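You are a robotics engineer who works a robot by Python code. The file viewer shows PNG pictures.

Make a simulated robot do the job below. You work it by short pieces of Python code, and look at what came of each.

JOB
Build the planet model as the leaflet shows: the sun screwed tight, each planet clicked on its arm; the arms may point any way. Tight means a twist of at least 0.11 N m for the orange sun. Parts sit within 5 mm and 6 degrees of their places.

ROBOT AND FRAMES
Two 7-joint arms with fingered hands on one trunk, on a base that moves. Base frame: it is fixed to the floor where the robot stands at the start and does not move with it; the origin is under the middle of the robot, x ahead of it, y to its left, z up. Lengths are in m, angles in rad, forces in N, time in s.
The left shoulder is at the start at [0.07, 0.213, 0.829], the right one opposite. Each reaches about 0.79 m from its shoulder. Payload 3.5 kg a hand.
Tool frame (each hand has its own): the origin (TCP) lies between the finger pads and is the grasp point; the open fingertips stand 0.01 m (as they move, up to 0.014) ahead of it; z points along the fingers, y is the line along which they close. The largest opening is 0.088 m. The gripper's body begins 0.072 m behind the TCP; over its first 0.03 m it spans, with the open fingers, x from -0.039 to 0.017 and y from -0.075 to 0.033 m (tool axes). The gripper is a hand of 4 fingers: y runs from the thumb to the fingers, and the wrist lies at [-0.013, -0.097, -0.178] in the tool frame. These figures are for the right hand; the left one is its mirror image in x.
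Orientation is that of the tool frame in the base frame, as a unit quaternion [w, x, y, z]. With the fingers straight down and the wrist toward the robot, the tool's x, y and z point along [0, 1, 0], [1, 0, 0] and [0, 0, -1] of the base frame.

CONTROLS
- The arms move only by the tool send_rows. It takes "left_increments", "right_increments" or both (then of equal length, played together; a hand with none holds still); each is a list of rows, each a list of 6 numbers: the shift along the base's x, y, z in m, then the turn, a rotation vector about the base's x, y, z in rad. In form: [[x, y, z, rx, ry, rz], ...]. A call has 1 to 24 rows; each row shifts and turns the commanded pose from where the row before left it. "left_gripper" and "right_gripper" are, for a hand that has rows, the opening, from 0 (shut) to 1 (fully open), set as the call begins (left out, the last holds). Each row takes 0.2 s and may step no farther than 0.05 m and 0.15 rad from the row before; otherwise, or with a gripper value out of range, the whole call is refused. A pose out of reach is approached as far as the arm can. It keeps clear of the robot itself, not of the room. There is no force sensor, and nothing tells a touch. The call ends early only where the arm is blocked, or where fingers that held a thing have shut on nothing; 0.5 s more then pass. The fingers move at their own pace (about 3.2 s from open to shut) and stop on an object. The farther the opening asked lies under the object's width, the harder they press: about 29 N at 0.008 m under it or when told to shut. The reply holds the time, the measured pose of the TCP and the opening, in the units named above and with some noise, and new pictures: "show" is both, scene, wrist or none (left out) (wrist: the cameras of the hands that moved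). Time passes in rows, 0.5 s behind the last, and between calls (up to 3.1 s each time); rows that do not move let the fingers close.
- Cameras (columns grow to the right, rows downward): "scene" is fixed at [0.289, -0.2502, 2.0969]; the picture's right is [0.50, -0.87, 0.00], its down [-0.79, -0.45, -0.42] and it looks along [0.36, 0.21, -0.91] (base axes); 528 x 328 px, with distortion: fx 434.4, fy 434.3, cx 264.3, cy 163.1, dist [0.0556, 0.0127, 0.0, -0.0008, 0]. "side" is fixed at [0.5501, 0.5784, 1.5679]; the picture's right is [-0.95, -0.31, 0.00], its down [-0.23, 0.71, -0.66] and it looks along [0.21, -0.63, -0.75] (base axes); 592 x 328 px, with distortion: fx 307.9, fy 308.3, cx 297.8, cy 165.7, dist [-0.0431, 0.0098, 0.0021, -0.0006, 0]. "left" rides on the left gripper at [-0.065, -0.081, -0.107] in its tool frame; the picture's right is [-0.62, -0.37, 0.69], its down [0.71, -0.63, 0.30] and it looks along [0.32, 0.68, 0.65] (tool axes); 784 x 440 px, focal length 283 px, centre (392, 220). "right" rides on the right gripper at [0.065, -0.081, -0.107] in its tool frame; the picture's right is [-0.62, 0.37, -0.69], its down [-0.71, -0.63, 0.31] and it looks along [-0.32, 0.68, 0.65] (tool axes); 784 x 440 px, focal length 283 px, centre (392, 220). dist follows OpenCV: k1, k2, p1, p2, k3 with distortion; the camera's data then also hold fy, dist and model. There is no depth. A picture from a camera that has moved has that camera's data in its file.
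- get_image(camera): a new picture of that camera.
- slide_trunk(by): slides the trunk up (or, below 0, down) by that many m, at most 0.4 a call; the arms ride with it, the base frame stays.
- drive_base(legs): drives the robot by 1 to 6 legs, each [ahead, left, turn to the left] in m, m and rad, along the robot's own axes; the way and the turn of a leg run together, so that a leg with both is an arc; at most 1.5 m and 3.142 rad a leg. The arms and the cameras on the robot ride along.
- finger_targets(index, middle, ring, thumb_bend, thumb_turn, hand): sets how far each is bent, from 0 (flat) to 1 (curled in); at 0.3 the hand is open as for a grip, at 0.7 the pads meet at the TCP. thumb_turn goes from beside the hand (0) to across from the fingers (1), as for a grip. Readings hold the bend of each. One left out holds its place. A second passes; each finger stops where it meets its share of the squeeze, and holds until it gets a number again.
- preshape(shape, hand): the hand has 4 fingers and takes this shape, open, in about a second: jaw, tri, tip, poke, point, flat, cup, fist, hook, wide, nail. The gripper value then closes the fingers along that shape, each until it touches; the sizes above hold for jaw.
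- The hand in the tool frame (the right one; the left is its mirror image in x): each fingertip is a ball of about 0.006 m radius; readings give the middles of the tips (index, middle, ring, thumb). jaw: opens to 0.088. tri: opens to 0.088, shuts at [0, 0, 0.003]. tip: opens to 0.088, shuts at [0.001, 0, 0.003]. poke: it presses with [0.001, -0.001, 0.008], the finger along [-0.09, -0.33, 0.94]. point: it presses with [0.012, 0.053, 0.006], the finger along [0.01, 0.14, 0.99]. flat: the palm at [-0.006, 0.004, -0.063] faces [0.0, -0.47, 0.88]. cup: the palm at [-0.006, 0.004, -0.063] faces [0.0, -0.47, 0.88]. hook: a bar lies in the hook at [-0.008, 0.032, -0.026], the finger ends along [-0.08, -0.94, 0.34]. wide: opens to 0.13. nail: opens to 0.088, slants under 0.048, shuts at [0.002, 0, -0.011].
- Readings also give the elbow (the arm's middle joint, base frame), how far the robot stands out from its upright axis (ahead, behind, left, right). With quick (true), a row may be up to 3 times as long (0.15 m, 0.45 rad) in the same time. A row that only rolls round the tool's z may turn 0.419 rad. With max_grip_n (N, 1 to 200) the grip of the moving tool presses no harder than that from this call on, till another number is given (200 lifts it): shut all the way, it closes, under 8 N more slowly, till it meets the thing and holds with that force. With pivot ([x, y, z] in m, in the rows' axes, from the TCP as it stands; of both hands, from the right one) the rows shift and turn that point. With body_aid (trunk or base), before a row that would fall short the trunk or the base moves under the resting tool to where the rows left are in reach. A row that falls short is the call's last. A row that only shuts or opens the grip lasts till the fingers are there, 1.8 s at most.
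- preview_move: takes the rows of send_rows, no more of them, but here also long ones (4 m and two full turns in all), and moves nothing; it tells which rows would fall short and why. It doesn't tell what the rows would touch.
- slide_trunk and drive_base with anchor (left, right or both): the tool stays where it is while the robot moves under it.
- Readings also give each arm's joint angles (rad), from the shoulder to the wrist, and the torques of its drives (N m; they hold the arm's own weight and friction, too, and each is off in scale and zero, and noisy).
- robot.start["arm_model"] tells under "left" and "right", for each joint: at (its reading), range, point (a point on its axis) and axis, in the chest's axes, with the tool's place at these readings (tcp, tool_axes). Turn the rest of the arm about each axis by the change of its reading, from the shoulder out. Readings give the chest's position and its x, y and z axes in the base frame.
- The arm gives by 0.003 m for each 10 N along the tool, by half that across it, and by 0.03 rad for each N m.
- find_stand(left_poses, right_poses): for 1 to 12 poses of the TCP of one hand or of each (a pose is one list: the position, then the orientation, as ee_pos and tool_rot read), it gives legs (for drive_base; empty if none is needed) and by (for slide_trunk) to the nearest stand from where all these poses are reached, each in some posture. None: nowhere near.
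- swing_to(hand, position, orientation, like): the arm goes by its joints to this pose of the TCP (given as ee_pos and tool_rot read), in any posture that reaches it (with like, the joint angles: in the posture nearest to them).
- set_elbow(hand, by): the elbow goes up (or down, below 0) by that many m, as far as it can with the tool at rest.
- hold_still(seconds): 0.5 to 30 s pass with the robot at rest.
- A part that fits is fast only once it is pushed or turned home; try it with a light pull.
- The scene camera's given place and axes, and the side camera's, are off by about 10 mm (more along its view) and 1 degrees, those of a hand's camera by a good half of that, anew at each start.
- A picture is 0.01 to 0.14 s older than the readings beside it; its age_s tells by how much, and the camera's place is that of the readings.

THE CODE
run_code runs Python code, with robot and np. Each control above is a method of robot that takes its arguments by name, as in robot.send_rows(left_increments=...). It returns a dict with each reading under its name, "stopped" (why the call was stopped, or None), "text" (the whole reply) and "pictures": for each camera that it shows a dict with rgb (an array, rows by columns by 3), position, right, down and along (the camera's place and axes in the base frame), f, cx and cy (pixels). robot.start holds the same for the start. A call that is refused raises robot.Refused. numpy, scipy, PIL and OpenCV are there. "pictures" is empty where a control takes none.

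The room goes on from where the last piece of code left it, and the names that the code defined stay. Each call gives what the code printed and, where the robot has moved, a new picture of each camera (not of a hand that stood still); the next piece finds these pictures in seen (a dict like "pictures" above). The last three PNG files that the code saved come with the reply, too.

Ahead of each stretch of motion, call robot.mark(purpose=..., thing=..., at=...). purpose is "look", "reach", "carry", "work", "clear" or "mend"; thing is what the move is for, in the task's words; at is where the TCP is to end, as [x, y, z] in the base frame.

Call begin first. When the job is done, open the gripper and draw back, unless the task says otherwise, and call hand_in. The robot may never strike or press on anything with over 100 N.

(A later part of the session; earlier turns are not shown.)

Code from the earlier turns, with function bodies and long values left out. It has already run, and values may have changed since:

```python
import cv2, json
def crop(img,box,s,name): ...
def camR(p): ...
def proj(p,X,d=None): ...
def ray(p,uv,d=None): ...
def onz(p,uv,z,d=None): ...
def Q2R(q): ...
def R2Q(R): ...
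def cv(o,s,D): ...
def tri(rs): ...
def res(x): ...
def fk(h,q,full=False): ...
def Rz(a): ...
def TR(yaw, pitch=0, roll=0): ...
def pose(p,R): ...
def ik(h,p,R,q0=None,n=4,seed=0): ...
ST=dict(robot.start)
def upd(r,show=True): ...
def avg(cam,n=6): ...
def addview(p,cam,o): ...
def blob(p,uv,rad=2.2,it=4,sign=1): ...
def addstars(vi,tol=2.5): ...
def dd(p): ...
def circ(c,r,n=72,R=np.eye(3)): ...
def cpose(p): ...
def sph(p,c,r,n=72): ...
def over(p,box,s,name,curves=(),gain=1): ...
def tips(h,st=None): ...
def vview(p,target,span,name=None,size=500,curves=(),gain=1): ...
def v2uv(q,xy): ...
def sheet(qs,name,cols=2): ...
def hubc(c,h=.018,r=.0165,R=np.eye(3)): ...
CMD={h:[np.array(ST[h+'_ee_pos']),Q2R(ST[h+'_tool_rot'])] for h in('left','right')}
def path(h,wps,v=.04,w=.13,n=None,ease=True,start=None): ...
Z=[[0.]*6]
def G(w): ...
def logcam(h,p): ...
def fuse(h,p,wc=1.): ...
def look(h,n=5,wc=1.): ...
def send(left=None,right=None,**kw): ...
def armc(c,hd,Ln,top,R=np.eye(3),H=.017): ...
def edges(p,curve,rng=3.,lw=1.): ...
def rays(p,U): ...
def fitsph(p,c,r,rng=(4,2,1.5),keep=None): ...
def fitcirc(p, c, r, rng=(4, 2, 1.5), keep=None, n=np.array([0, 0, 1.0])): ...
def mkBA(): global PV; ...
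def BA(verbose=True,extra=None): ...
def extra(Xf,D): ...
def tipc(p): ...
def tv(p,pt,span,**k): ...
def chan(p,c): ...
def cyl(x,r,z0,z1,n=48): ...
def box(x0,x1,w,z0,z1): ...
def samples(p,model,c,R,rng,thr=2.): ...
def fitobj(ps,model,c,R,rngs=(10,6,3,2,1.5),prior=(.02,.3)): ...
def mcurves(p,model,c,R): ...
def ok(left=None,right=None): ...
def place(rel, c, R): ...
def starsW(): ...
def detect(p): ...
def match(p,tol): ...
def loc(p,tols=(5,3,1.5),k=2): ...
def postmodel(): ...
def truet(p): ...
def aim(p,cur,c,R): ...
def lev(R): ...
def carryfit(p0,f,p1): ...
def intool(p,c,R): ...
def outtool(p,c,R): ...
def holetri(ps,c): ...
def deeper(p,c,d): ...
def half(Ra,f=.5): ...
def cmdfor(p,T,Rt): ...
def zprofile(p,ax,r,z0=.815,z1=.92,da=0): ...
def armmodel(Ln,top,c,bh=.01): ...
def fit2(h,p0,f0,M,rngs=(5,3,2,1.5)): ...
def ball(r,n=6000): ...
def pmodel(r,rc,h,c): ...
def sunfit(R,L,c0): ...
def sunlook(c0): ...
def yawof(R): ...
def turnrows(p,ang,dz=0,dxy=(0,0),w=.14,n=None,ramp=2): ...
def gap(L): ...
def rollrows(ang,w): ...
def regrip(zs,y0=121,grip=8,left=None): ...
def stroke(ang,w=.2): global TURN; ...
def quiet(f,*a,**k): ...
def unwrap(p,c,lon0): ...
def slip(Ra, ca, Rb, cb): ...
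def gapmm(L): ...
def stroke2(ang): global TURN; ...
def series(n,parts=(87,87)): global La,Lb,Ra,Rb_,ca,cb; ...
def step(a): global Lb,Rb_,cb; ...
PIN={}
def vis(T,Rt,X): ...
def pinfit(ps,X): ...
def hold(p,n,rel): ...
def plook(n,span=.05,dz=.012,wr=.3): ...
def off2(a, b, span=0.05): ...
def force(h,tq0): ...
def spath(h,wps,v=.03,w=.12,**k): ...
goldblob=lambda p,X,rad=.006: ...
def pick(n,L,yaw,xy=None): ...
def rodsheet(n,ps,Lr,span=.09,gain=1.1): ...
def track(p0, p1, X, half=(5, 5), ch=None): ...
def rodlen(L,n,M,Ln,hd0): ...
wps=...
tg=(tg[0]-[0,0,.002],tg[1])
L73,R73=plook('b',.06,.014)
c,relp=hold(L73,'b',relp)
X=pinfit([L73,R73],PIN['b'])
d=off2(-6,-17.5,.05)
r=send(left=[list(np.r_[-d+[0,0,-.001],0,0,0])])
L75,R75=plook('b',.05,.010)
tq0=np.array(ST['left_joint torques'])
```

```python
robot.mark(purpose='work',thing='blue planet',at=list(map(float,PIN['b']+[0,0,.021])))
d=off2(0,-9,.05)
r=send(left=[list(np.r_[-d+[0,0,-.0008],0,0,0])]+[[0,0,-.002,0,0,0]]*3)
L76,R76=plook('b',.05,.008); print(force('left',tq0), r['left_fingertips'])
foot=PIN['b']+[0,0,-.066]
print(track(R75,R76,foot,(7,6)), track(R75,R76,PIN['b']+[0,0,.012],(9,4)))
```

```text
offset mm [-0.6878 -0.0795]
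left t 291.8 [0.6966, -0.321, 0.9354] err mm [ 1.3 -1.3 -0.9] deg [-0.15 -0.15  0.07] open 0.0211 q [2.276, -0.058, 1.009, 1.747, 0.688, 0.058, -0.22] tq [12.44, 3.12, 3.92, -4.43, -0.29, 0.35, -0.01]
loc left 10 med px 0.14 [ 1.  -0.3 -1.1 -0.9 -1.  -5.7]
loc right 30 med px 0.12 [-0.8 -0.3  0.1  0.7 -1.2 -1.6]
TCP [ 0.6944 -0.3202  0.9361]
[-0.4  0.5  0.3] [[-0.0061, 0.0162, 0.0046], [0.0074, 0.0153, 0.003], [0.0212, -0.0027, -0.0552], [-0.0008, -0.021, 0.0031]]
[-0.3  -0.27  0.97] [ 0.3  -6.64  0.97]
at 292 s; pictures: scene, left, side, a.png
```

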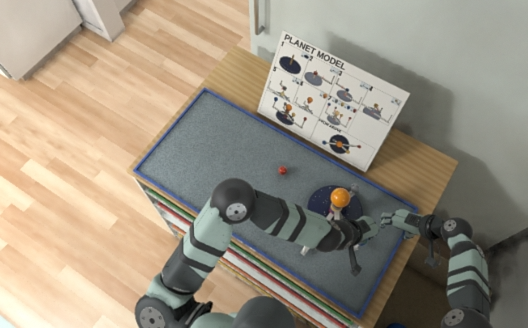

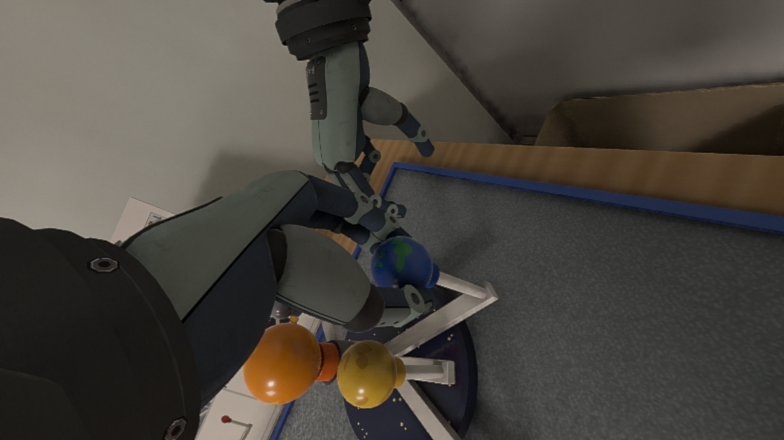

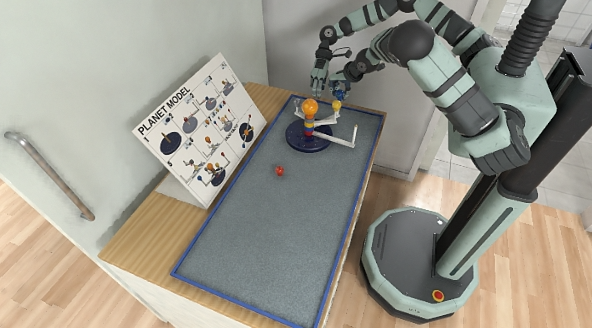

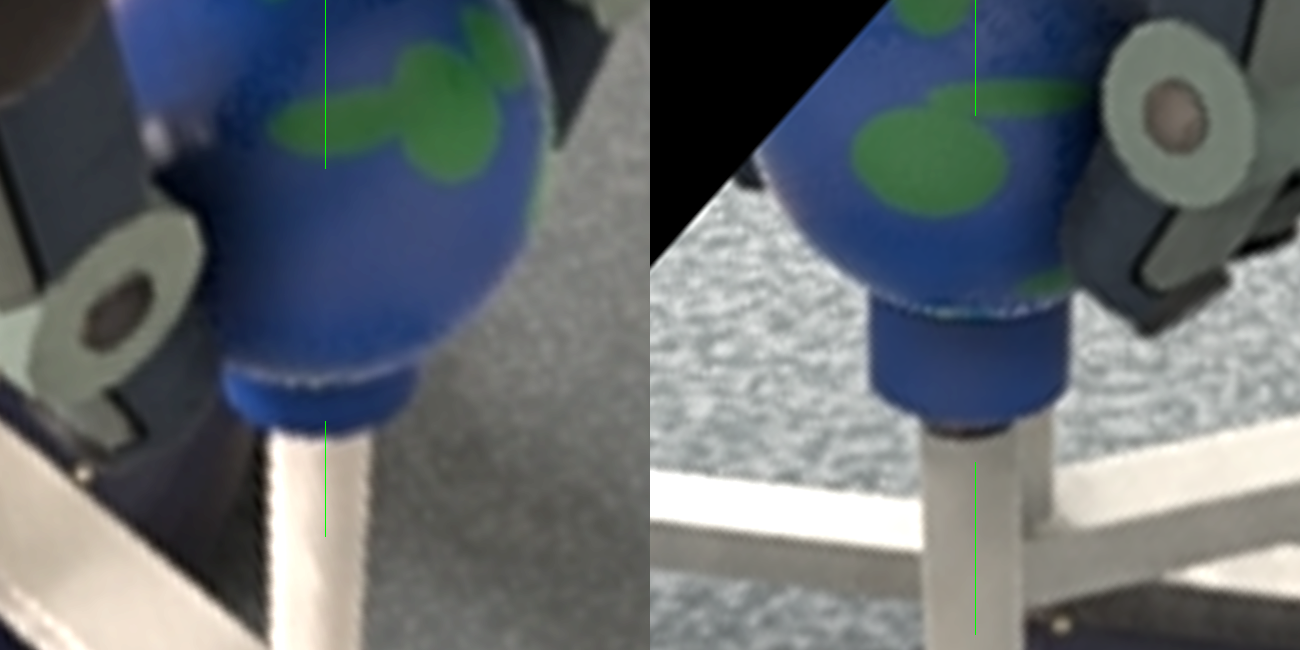

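```python
r=send(left=[[0,0,-.0015,0,0,0]]*4,lg=0,max_grip_n=11)
L77,R77=plook('b',.05,.006); print(force('left',tq0), r['left_fingertips'])
print(track(R76,R77,foot,(7,6)), track(R76,R77,PIN['b']+[0,0,.0055],(9,4)))
```

```text
left t 292.7 [0.6959, -0.3198, 0.9315] err mm [ 0.6 -0.1  1.2] deg [-0.25 -0.2   0.07] open 0.0207 q [2.265, -0.059, 1.004, 1.749, 0.682, 0.07, -0.218] tq [11.57, 3.13, 2.68, -3.46, 0.19, 0.25, -0.03]
loc left 10 med px 0.16 [ 1.4 -0.6 -1.4 -0.6 -0.3 -1.9]
loc right 32 med px 0.12 [-0.6 -0.2 -0.2  0.7 -1.6 -1.8]
TCP [ 0.6943 -0.3204  0.9311]
[ 0.5  1.5 -2.6] [[-0.0069, 0.0159, 0.0027], [0.0074, 0.0153, 0.003], [0.0212, -0.0027, -0.0552], [0.0015, -0.0199, 0.0014]]
[ 0.6  -1.24  0.94] [ 0.   -4.09  0.95]
at 293 s; pictures: scene, left, side, a.png
```

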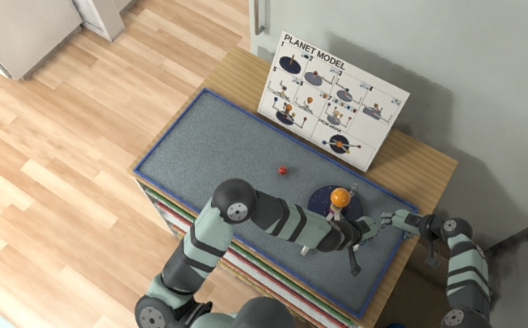

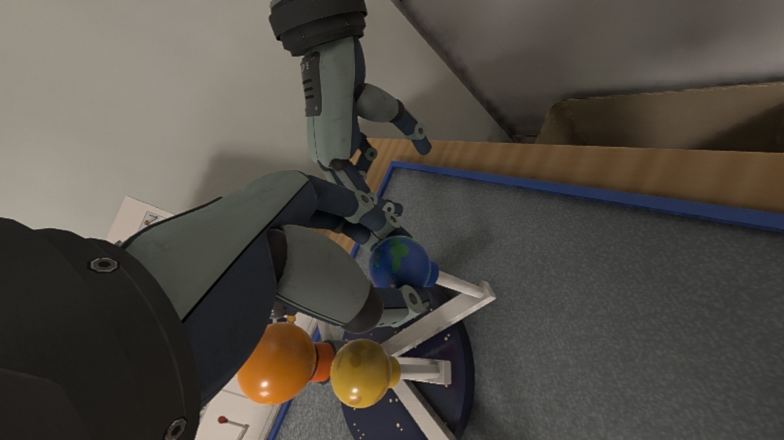

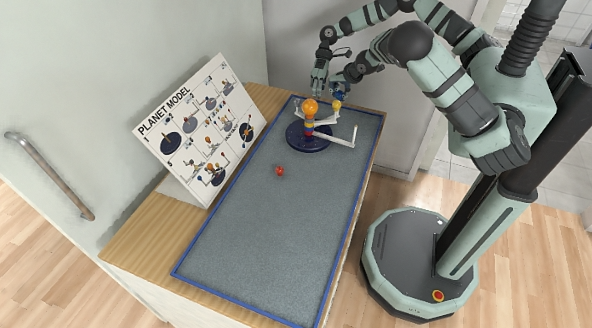

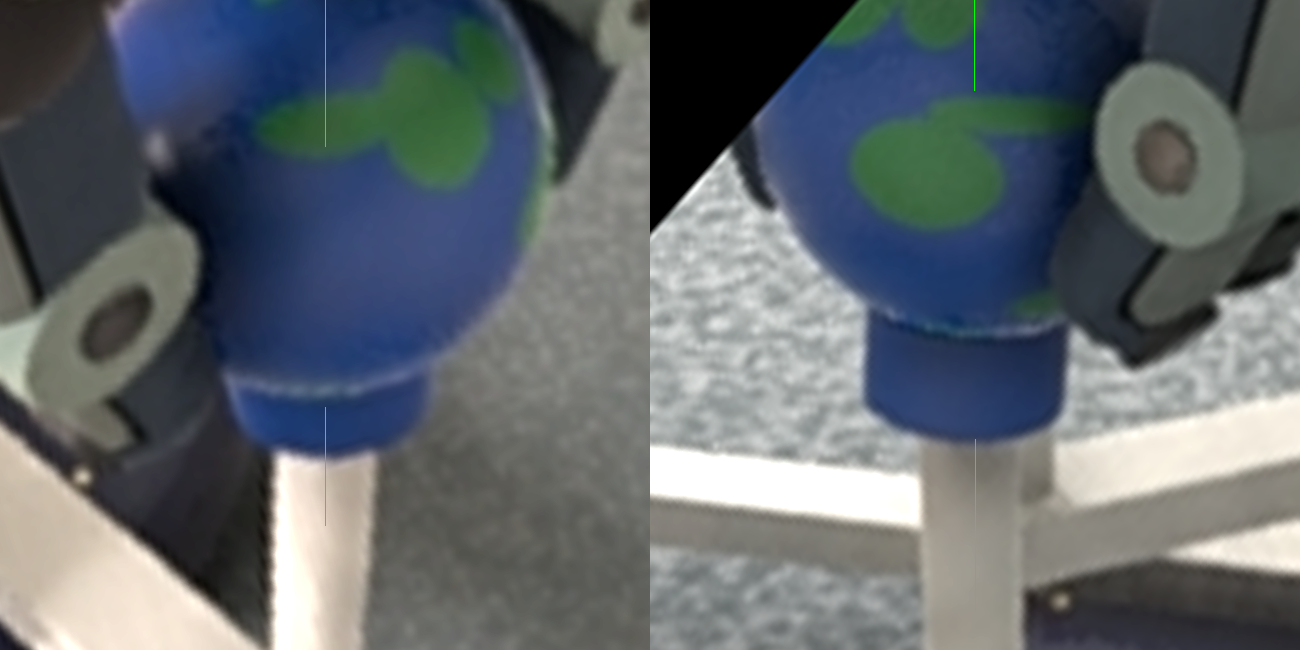

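```python
r=send(left=[[0,0,-.0012,0,0,0]]*2)
L78,R78=plook('b',.05,.006); print(force('left',tq0), r['left_fingertips'])
print(track(R77,R78,foot,(7,6)), track(R77,R78,PIN['b']+[0,0,.0015],(9,4)))
```

```text
left t 293.6 [0.6957, -0.3213, 0.9299] err mm [ 0.4 -1.6  2. ] deg [-0.35 -0.26  0.07] open 0.0211 q [2.264, -0.059, 1.002, 1.749, 0.681, 0.073, -0.218] tq [10.56, 2.77, 2.14, -2.86, 0.37, -0.07, -0.07]
loc left 10 med px 0.18 [ 0.2 -0.2 -1.3 -0.9 -0.4 -2.2]
loc right 33 med px 0.13 [-0.7 -0.1 -0.1  0.5 -0.8 -0.9]
TCP [ 0.6946 -0.3203  0.9299]
[ 0.   2.1 -4.6] [[-0.0069, 0.0159, 0.0027], [0.0074, 0.0153, 0.003], [0.0212, -0.0027, -0.0552], [0.0004, -0.0201, 0.0025]]
[ 0.1  -0.27  0.98] [ 0.   -0.56  0.99]
at 294 s; pictures: scene, side, a.png
```

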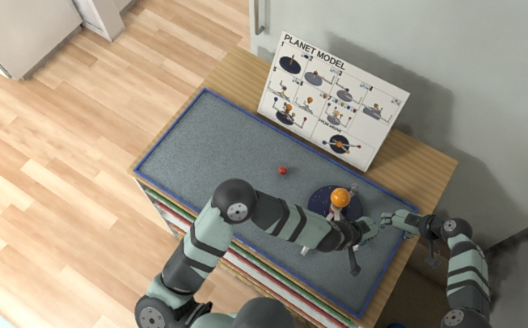

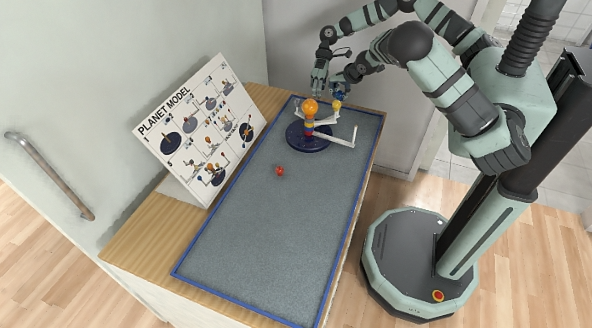

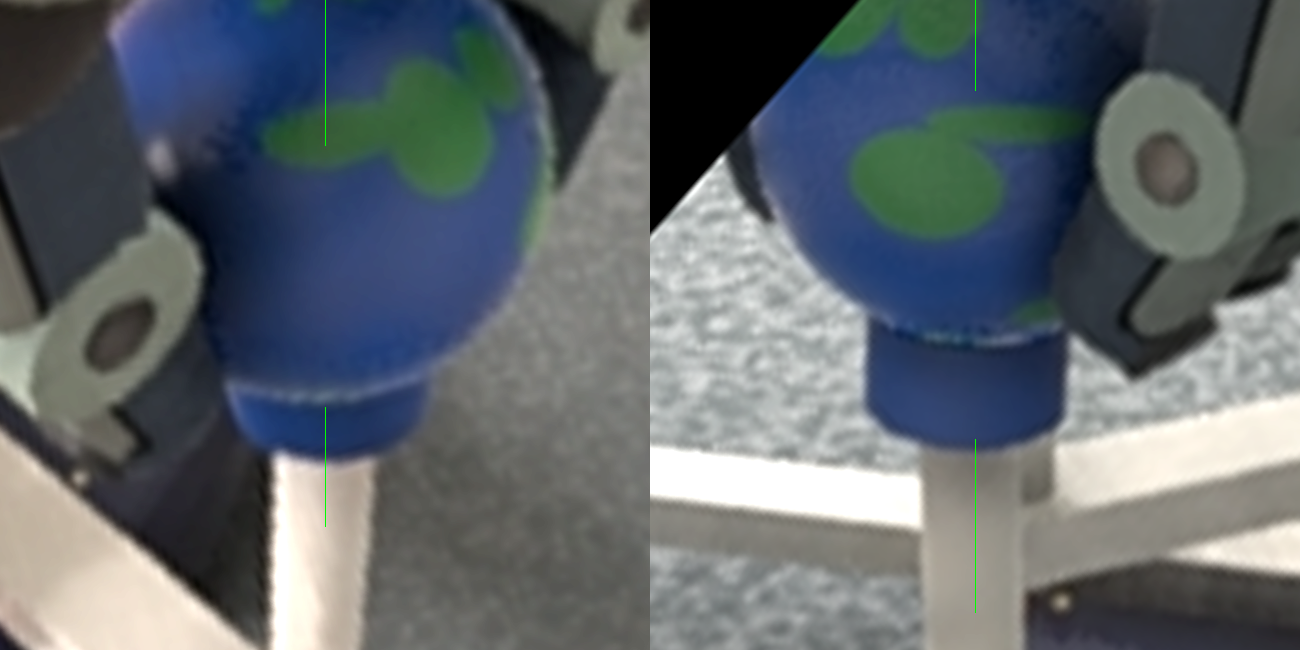

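```python
robot.mark(purpose='work',thing='blue planet (light pull)',at=list(map(float,CMD['left'][0]+[0,0,.010])))
r=send(left=[[0,0,.0025,0,0,0]]*4,lg=0,max_grip_n=6)
L79,R79=plook('b',.05,.006); print(force('left',tq0), r['left_fingertips'])
print(track(R78,R79,foot,(7,6)), track(R78,R79,PIN['b']+[0,0,.001],(9,4)))
```

```text
left t 294.8 [0.6944, -0.3192, 0.9368] err mm [-0.9  0.5 -1.1] deg [-0.15 -0.15  0.07] open 0.02 q [2.279, -0.056, 1.009, 1.751, 0.686, 0.056, -0.216] tq [12.96, 3.66, 4.28, -4.33, -0.35, 0.42, -0.01]
loc left 12 med px 0.09 [ 0.5 -0.3 -1.1 -0.8 -0.7 -6. ]
loc right 31 med px 0.11 [-0.6 -0.2 -0.   0.2 -0.9 -1.1]
TCP [ 0.6937 -0.3197  0.9368]
[-1.1  0.9  2. ] [[-0.0073, 0.0158, 0.0051], [0.0069, 0.0146, 0.004], [0.0212, -0.0027, -0.0552], [-0.0004, -0.0205, 0.0025]]
[-1.3   2.2   0.96] [-1.2   5.26  0.96]
at 295 s; pictures: scene, left, side, a.png
```

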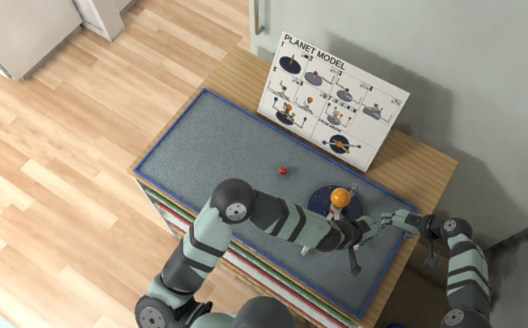

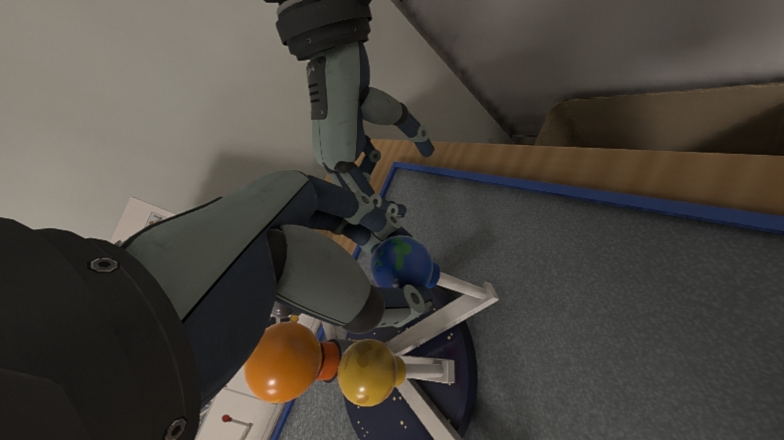

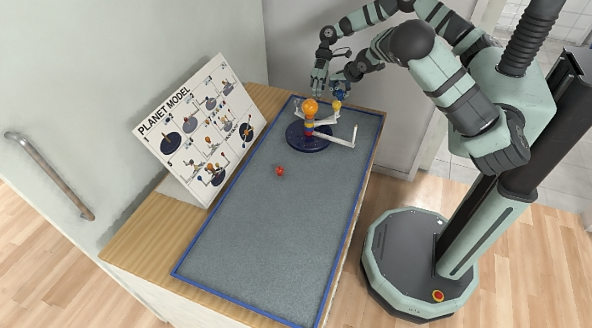

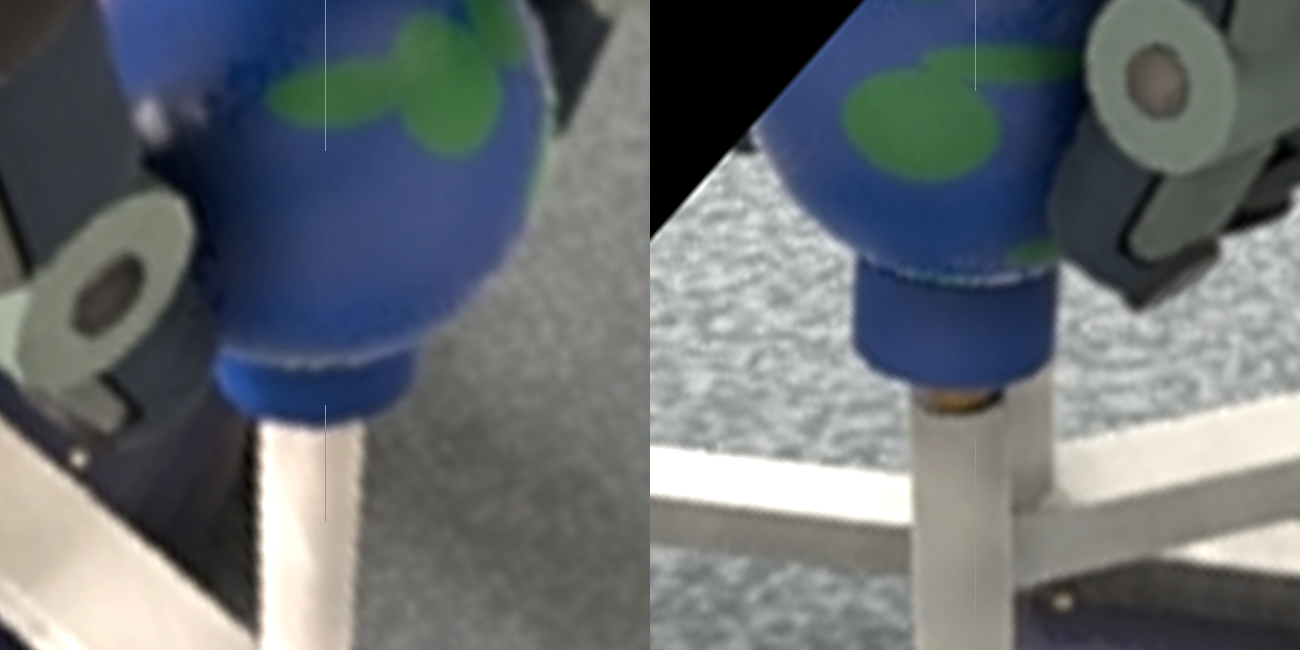

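```python
robot.mark(purpose='work',thing='blue planet (lift clear to press it home again)',at=list(map(float,CMD['left'][0]+[0,0,.012])))
zneu=CMD['left'][0].copy()
r=send(left=[[0,0,.003,0,0,0],[0,0,.005,0,0,0],[0,0,.004,0,0,0]])
L80,R80=plook('b',.05,.012); print(force('left',tq0), r['left_fingertips'])
print(track(R79,R80,foot,(7,6)),track(R75,R80,foot,(7,6)))
c,relp=hold(L80,'b',relp)
```

```text
left t 295.8 [0.6961, -0.3193, 0.9496] err mm [ 0.8  0.4 -0.3] deg [-0.15 -0.15  0.07] open 0.0199 q [2.306, -0.047, 1.021, 1.745, 0.693, 0.024, -0.218] tq [12.33, 3.17, 4.25, -4.3, -0.23, 0.34, 0.01]
loc left 18 med px 0.10 [ 0.9  0.2 -1.1 -0.9 -0.7 -6.8]
loc right 31 med px 0.10 [-0.7 -0.1  0.   0.4 -0.9 -1.5]
TCP [ 0.6942 -0.3195  0.9501]
[-1.1  1.   1.2] [[-0.0073, 0.0158, 0.0051], [0.0069, 0.0146, 0.004], [0.0212, -0.0027, -0.0552], [-0.0004, -0.0205, 0.0025]]
[0.   0.   0.99] [-1.    0.41  0.95]
held [400.7231 265.4232] r 0.0167 e 0.24 [0.0002 0.0012 0.0012] [ 0.6954 -0.3199  0.949 ]
at 296 s; pictures: scene, left, side, a.png
```

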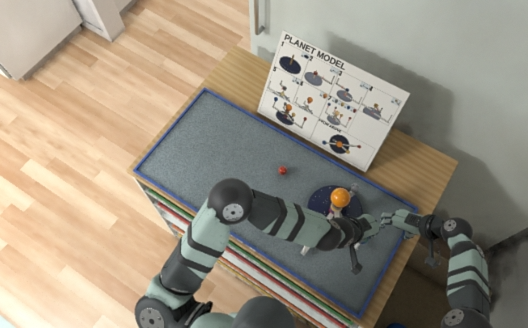

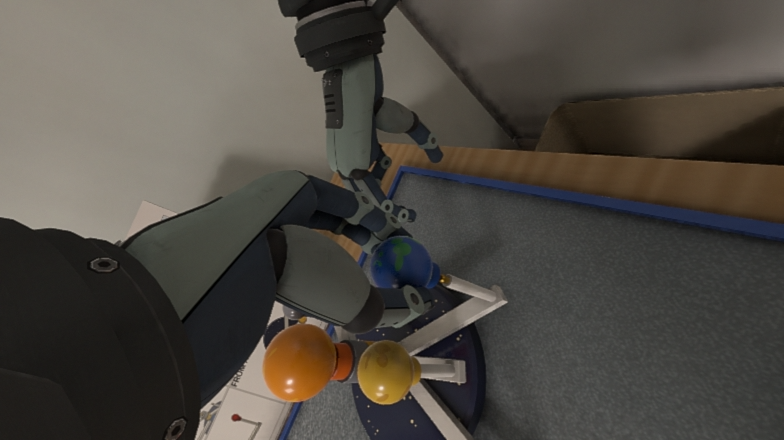

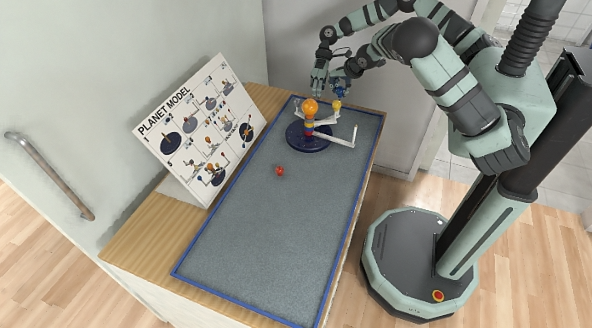

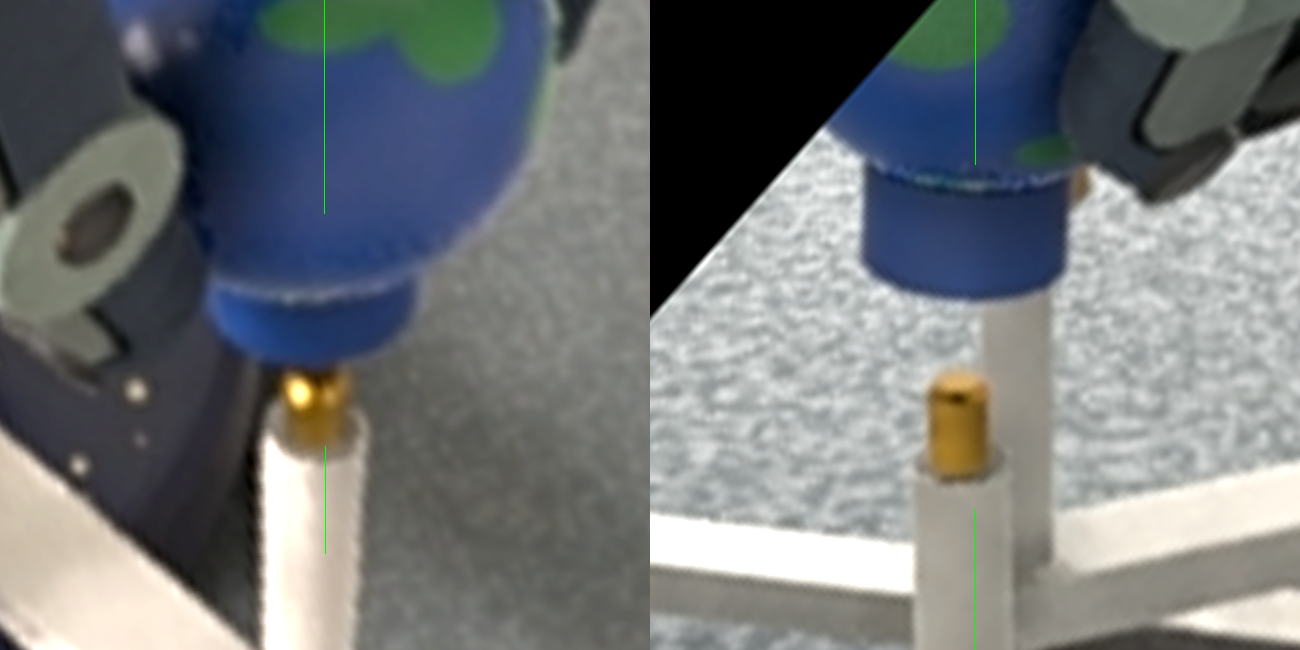

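```python
robot.mark(purpose='work',thing='blue planet',at=list(map(float,PIN['b']+[0,0,.019])))
d=off2(-3,7,.05)
r=send(left=[list(np.r_[-d*.7+[0,0,-.004],0,0,0]),[0,0,-.0035,0,0,0]])
L81,R81=plook('b',.05,.010); tq1=np.array(ST['left_joint torques']); print(force('left',tq0))
```

```text
offset mm [0.5126 0.284 ]
left t 296.6 [0.696, -0.3199, 0.9417] err mm [ 1.1 -0.  -0.7] deg [-0.15 -0.15  0.07] open 0.0199 q [2.29, -0.052, 1.011, 1.749, 0.688, 0.044, -0.216] tq [12.62, 3.32, 4.17, -4.21, -0.35, 0.41, 0.03]
loc left 15 med px 0.11 [ 0.6  0.  -0.9 -0.8 -0.6 -5.9]
loc right 30 med px 0.10 [-0.8 -0.1  0.2  0.7 -0.9 -1.1]
TCP [ 0.6942 -0.3197  0.9417]
[-0.7  0.4  0.9]
at 297 s; pictures: scene, left, side, a.png
```

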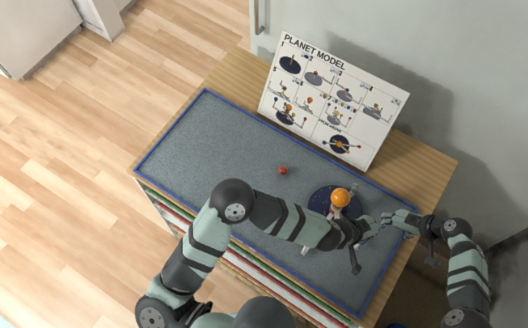

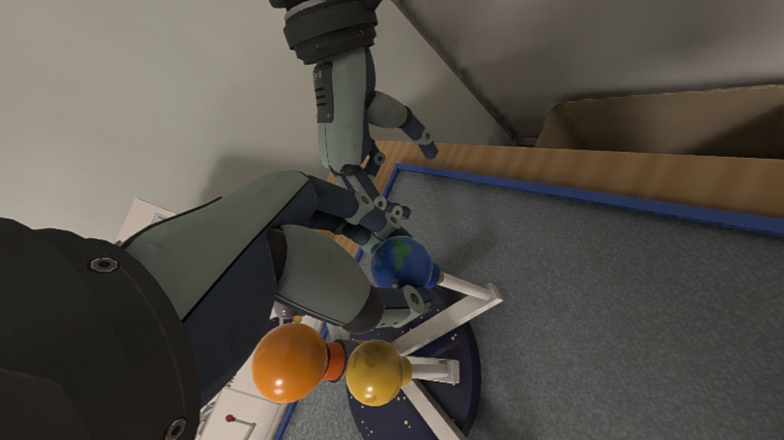

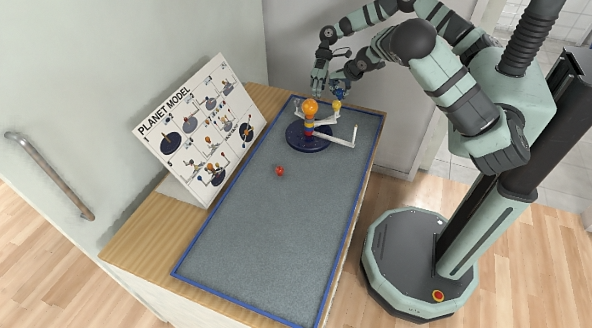

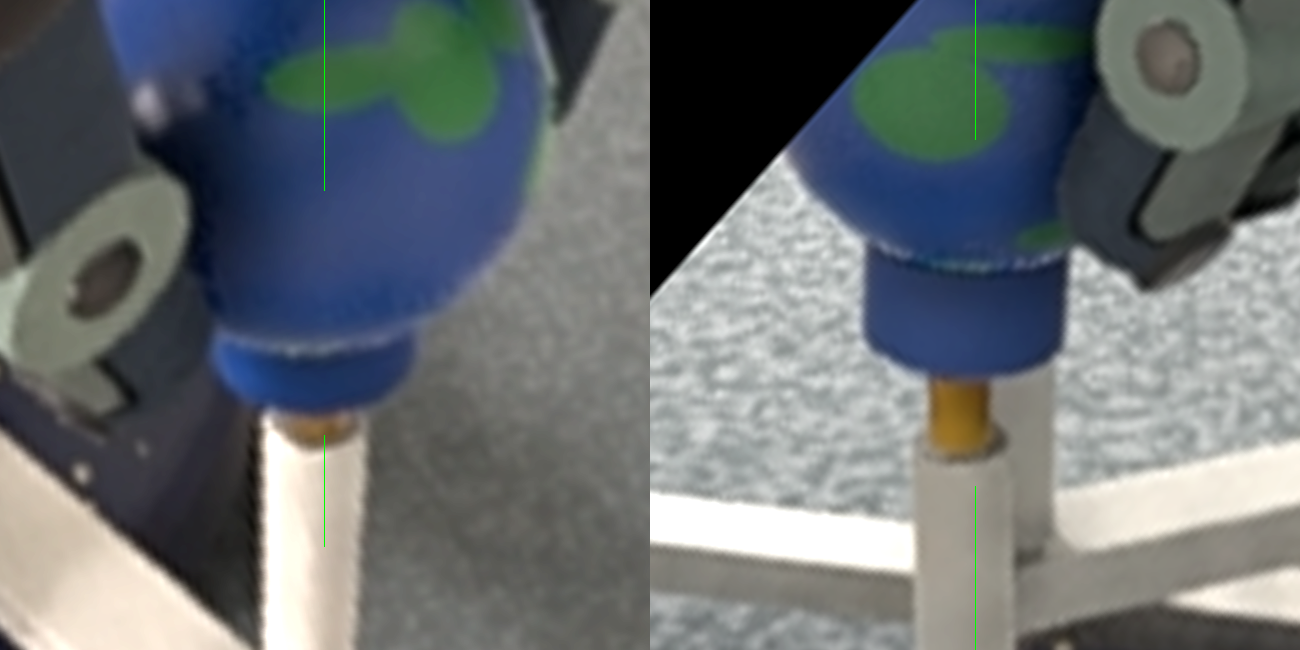

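```python
r=send(left=[[-.0002,0,-.002,0,0,0],[0,0,-.002,0,0,0],[0,0,-.002,0,0,0]]); print(force('left',tq1))
if force('left',tq1)[2]>-2:
    r=send(left=[[0,0,-.0022,0,0,0]]*5,lg=0,max_grip_n=14)
L82,R82=plook('b',.05,.006); print(force('left',tq1), r['left_fingertips'],CMD['left'][0])
print(track(R78,R82,foot,(7,6)), track(R78,R82,PIN['b']+[0,0,.001],(9,4)))
```

```text
left t 297.6 [0.6946, -0.3193, 0.9363] err mm [-0.1  0.6 -0.1] deg [-0.15 -0.15  0.07] open 0.0199 q [2.279, -0.059, 1.005, 1.751, 0.682, 0.058, -0.213] tq [12.32, 2.95, 3.81, -4.5, -0.41, 0.47, 0.01]
[ 1.3 -0.9 -1.8]
left t 299.0 [0.6943, -0.3211, 0.93] err mm [-0.4 -1.2  4.6] deg [-0.19 -0.3   0.23] open 0.0206 q [2.264, -0.068, 0.995, 1.744, 0.674, 0.072, -0.216] tq [8.84, 2.44, 0.98, -2.07, 0.76, -0.48, -0.13]
loc left 11 med px 0.15 [ 0.7 -1.2 -1.4 -0.2 -0.6 -1.7]
loc right 32 med px 0.12 [-1.6  0.6 -1.2  0.1 -0.7 -1.4]
TCP [ 0.6933 -0.3218  0.9293]
[ 0.8  2.7 -9. ] [[-0.0071, 0.0146, 0.0031], [0.0069, 0.013, 0.0018], [0.0212, -0.0027, -0.0552], [0.001, -0.0204, 0.0016]] [ 0.6947 -0.3199  0.9254]
[-0.1   0.14  0.97] [-0.1  -1.23  0.93]
at 299 s; pictures: scene, left, side, a.png
```

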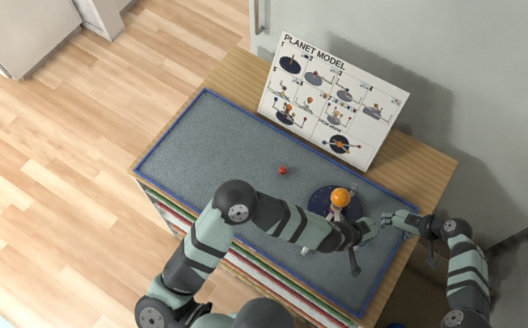

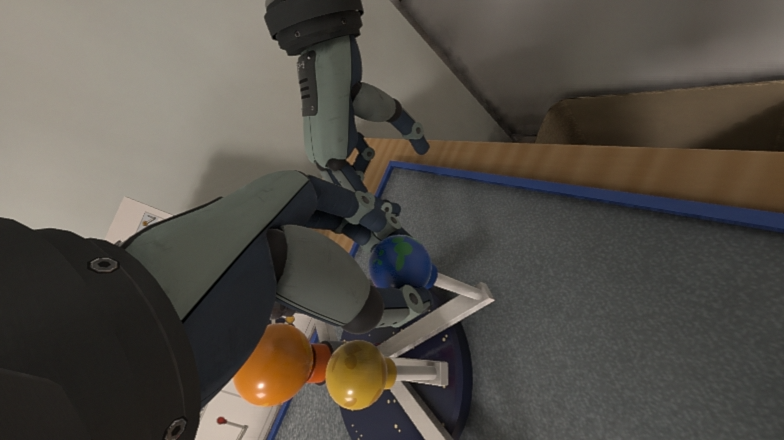

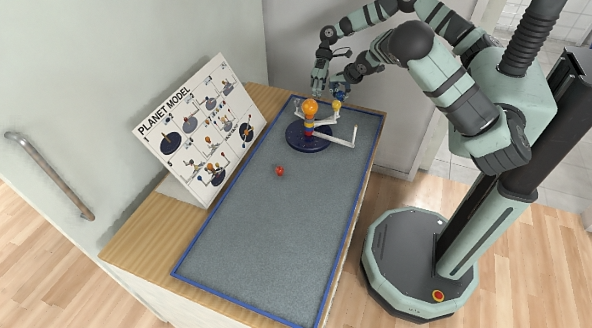

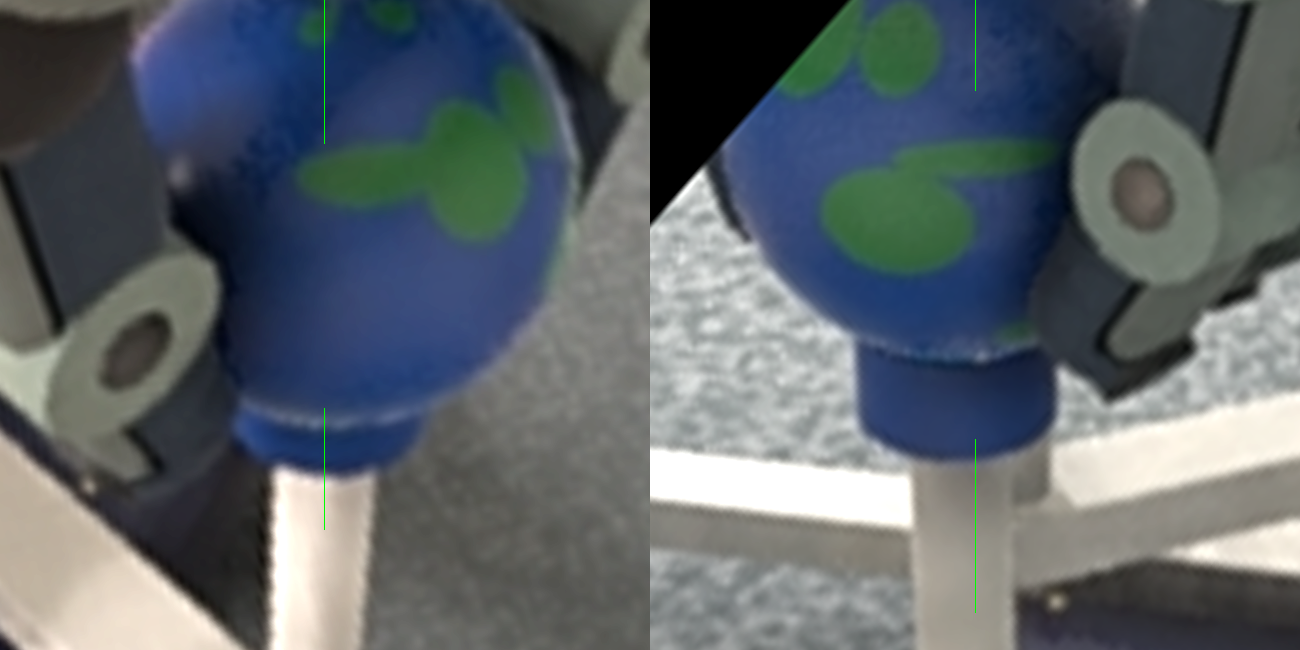

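```python
robot.mark(purpose='work',thing='blue planet (light pull)',at=list(map(float,CMD['left'][0]+[0,0,.0105])))
r=send(left=[[0,0,.003,0,0,0]]*2+[[0,0,.0025,0,0,0],[0,0,.002,0,0,0]],lg=0,max_grip_n=6)
L83,R83=plook('b',.05,.006); print(force('left',tq1), r['left_fingertips'],CMD['left'][0])
print(track(R82,R83,foot,(7,6)), track(R82,R83,PIN['b']+[0,0,-.001],(9,4)))
print(track(R78,R83,foot,(7,6)), track(R78,R83,PIN['b']+[0,0,.001],(9,4)),track(R80,R83,foot,(7,6)))
```

```text
left t 300.2 [0.6952, -0.3193, 0.9346] err mm [ 0.5  0.6 -1.3] deg [0.15 0.03 0.23] open 0.0192 q [2.281, -0.066, 1.002, 1.745, 0.682, 0.051, -0.215] tq [13.45, 4.02, 5.11, -4.46, -0.73, 0.34, 0.09]
loc left 11 med px 0.13 [ 1.7 -0.2 -0.6 -0.6 -0.5 -1.5]
loc right 30 med px 0.11 [-1.8  0.8  0.1  0.2 -1.2 -1. ]
TCP [ 0.6936 -0.3202  0.9342]
[-1.8 -0.2  3. ] [[-0.0071, 0.0153, 0.0037], [0.0078, 0.0134, 0.0035], [0.0212, -0.0027, -0.0552], [0.0006, -0.0211, 0.0033]] [ 0.6947 -0.3199  0.9359]
[-0.8   3.43  0.9 ] [0.   5.18 0.93]
[-1.    3.57  0.94] [-0.2   3.36  0.97] [0.4  1.1  0.88]
at 300 s; pictures: scene, left, side, a.png
```

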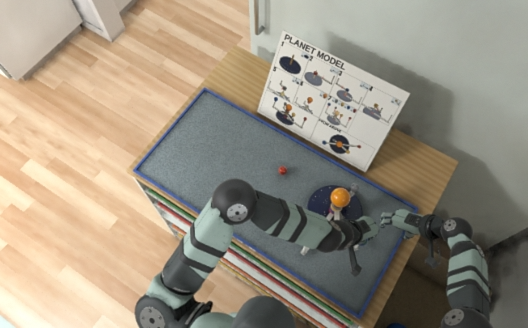

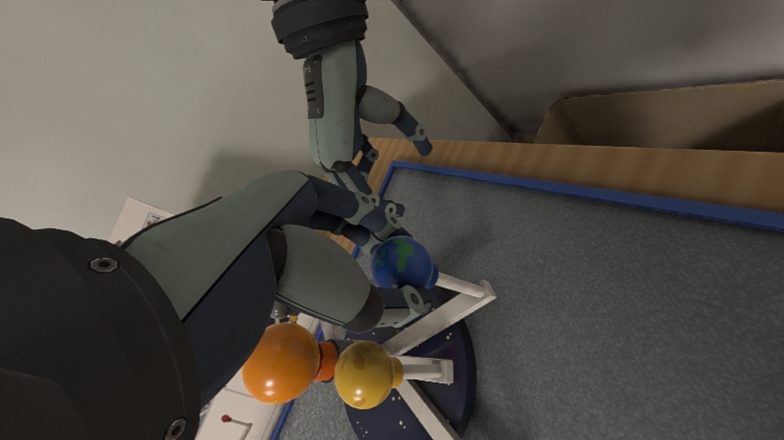

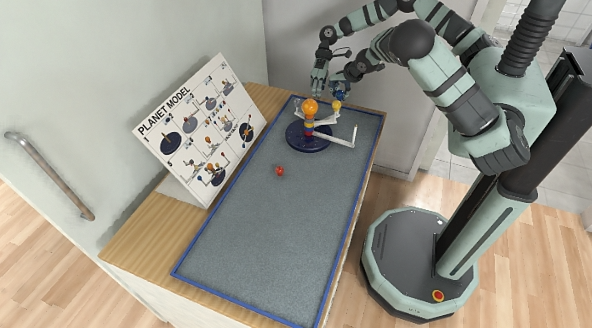

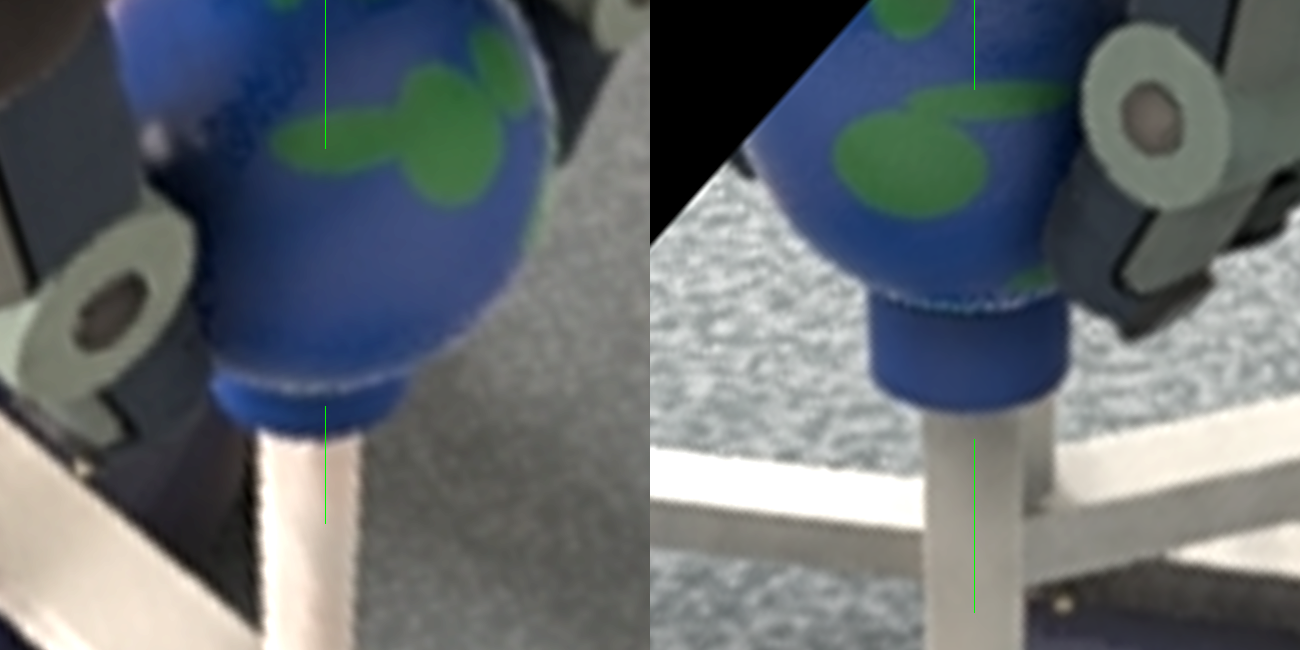

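```python
def track3(PA,PB,XA,XB,half=(7,6)):
    rays=[];sc=[]
    for a,b in zip(PA,PB):
        qa=vview(a,XA,.04,size=400); qb=vview(b,XB,.04,size=400)
        A=cv2.GaussianBlur(np.array(qa['im']).astype(np.float32),(0,0),3); B=cv2.GaussianBlur(np.array(qb['im']).astype(np.float32),(0,0),3)
        hx,hy=int(half[0]*10),int(half[1]*10); m=cv2.matchTemplate(B[200-hy-50:200+hy+50,200-hx-40:200+hx+40],A[200-hy:200+hy,200-hx:200+hx],cv2.TM_CCOEFF_NORMED)
        y,x=np.unravel_index(m.argmax(),m.shape); v=qb['along']+qb['right']*(x-40)/qb['f']+qb['down']*(y-50)/qb['f']; rays.append((qb['position'],v/np.linalg.norm(v))); sc.append(round(float(m.max()),2))
    return tri(rays),sc
F0=PIN['b']+[0,0,-.060]; C0=PIN['b']+[0,0,.001]
ims=[]
for nm,P,dz in(('77',(L77,R77),0),('78',(L78,R78),0),('79',(L79,R79),.005),('82',(L82,R82),-.002),('83',(L83,R83),.003)):
    F,s1=track3((L78,R78),P,F0-[0,0,.003],F0-[0,0,.003],(9,8)); C,s2=track3((L78,R78),P,C0,C0+[0,0,dz],(6,5))
    print(nm,(F-F0)*1000,(C-C0)*1000,'dist %.2f'%(np.linalg.norm(C-F)*1000),s1,s2)
    if nm in('78','83'): ims+= [vview(p,PIN['b']+[0,0,-.025],.11,size=600,gain=g,curves=[F,C]) for p,g in zip(P,(1.6,1.1))]
sheet(ims,'b.png',2)
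```

```text
77 [-0.1571 -0.1791 -2.5209] [0.0855 0.0149 0.5416] dist 64.06 [0.99, 0.98] [0.97, 0.96]
78 [ 0.  0. -3.] [ 0. -0.  0.] dist 64.00 [1.0, 1.0] [1.0, 1.0]
79 [-1.0498  0.4398 -1.2336] [-0.7793  0.2978  4.9927] dist 67.23 [0.99, 0.95] [0.96, 0.97]
82 [-0.7523  0.0327 -3.0085] [-1.3076 -0.7815 -1.0767] dist 62.94 [0.99, 0.98] [0.93, 0.91]
83 [-0.6498  0.1438 -0.0006] [-0.5265  0.6852  2.3891] dist 63.39 [0.98, 0.94] [0.95, 0.95]
at 300 s; pictures: b.png
```

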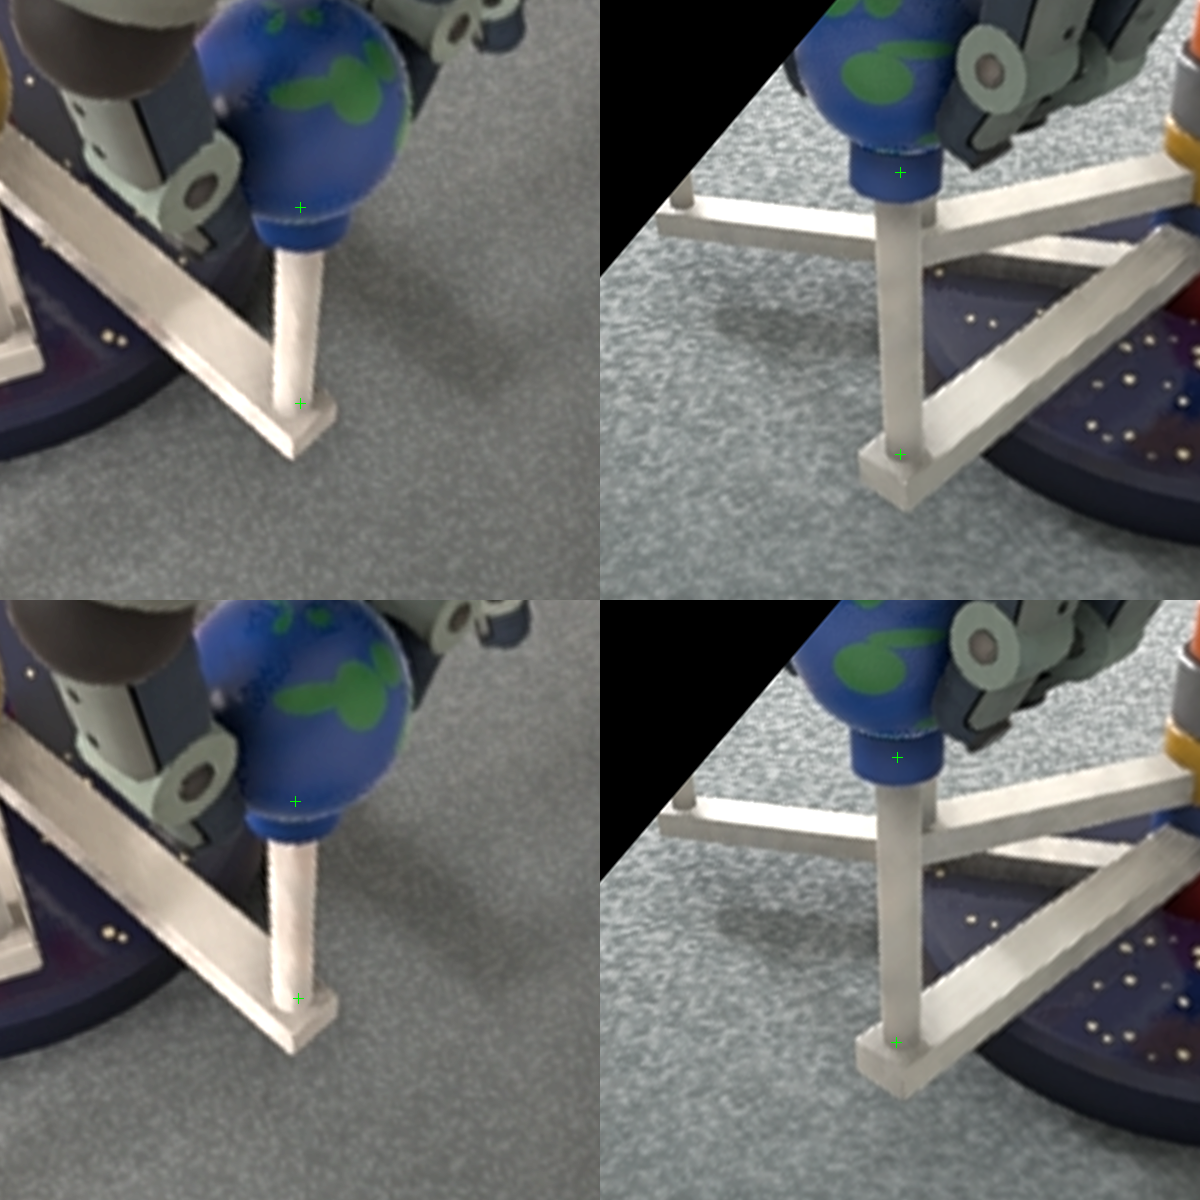

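```python
robot.mark(purpose='clear',thing='blue planet',at=list(map(float,CMD['left'][0]+[0,0,.045])))
r=send(left=[[0,0,-.0022,0,0,0]])
r=send(left=Z,lg=G(.046)); print(r['left_fingertips'])
L84,R84=plook('b',.07,.015)
F,s1=track3((L78,R78),(L84,R84),F0-[0,0,.003],F0-[0,0,.003],(9,8)); C,s2=track3((L78,R78),(L84,R84),C0,C0+[0,0,.001],(6,5))
print((F-F0)*1000,(C-C0)*1000,'dist %.2f'%(np.linalg.norm(C-F)*1000),s1,s2)
```

```text
left t 300.7 [0.6945, -0.3206, 0.9329] err mm [-0.2 -0.7 -0.8] deg [ 0.21 -0.07 -0.02] open 0.0191 q [2.278, -0.066, 1.0, 1.749, 0.681, 0.058, -0.213] tq [12.28, 4.05, 4.21, -3.84, -0.45, 0.47, 0.05]
left t 302.3 [0.6951, -0.3209, 0.9329] err mm [ 0.4 -1.  -0.8] deg [ 0.21 -0.07 -0.02] open 0.0463 q [2.278, -0.066, 1.0, 1.745, 0.681, 0.054, -0.215] tq [12.78, 3.59, 3.96, -3.95, -0.28, 0.41, 0.05]
[[-0.0083, 0.0287, 0.0026], [0.0078, 0.0293, 0.0031], [0.021, -0.006, -0.0475], [0.0, -0.03, 0.0028]]
loc left 12 med px 0.17 [ 1.   0.1 -1.2 -0.8 -0.5 -6.3]
loc right 30 med px 0.10 [-2.   0.8  0.   0.1 -0.5 -1.6]
TCP [ 0.6936 -0.3202  0.9335]
[-0.7142  0.3569 -1.5033] [-1.1266 -0.1692  0.773 ] dist 63.28 [0.99, 0.96] [0.83, 0.91]
at 302 s; pictures: scene, left, side, a.png
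```

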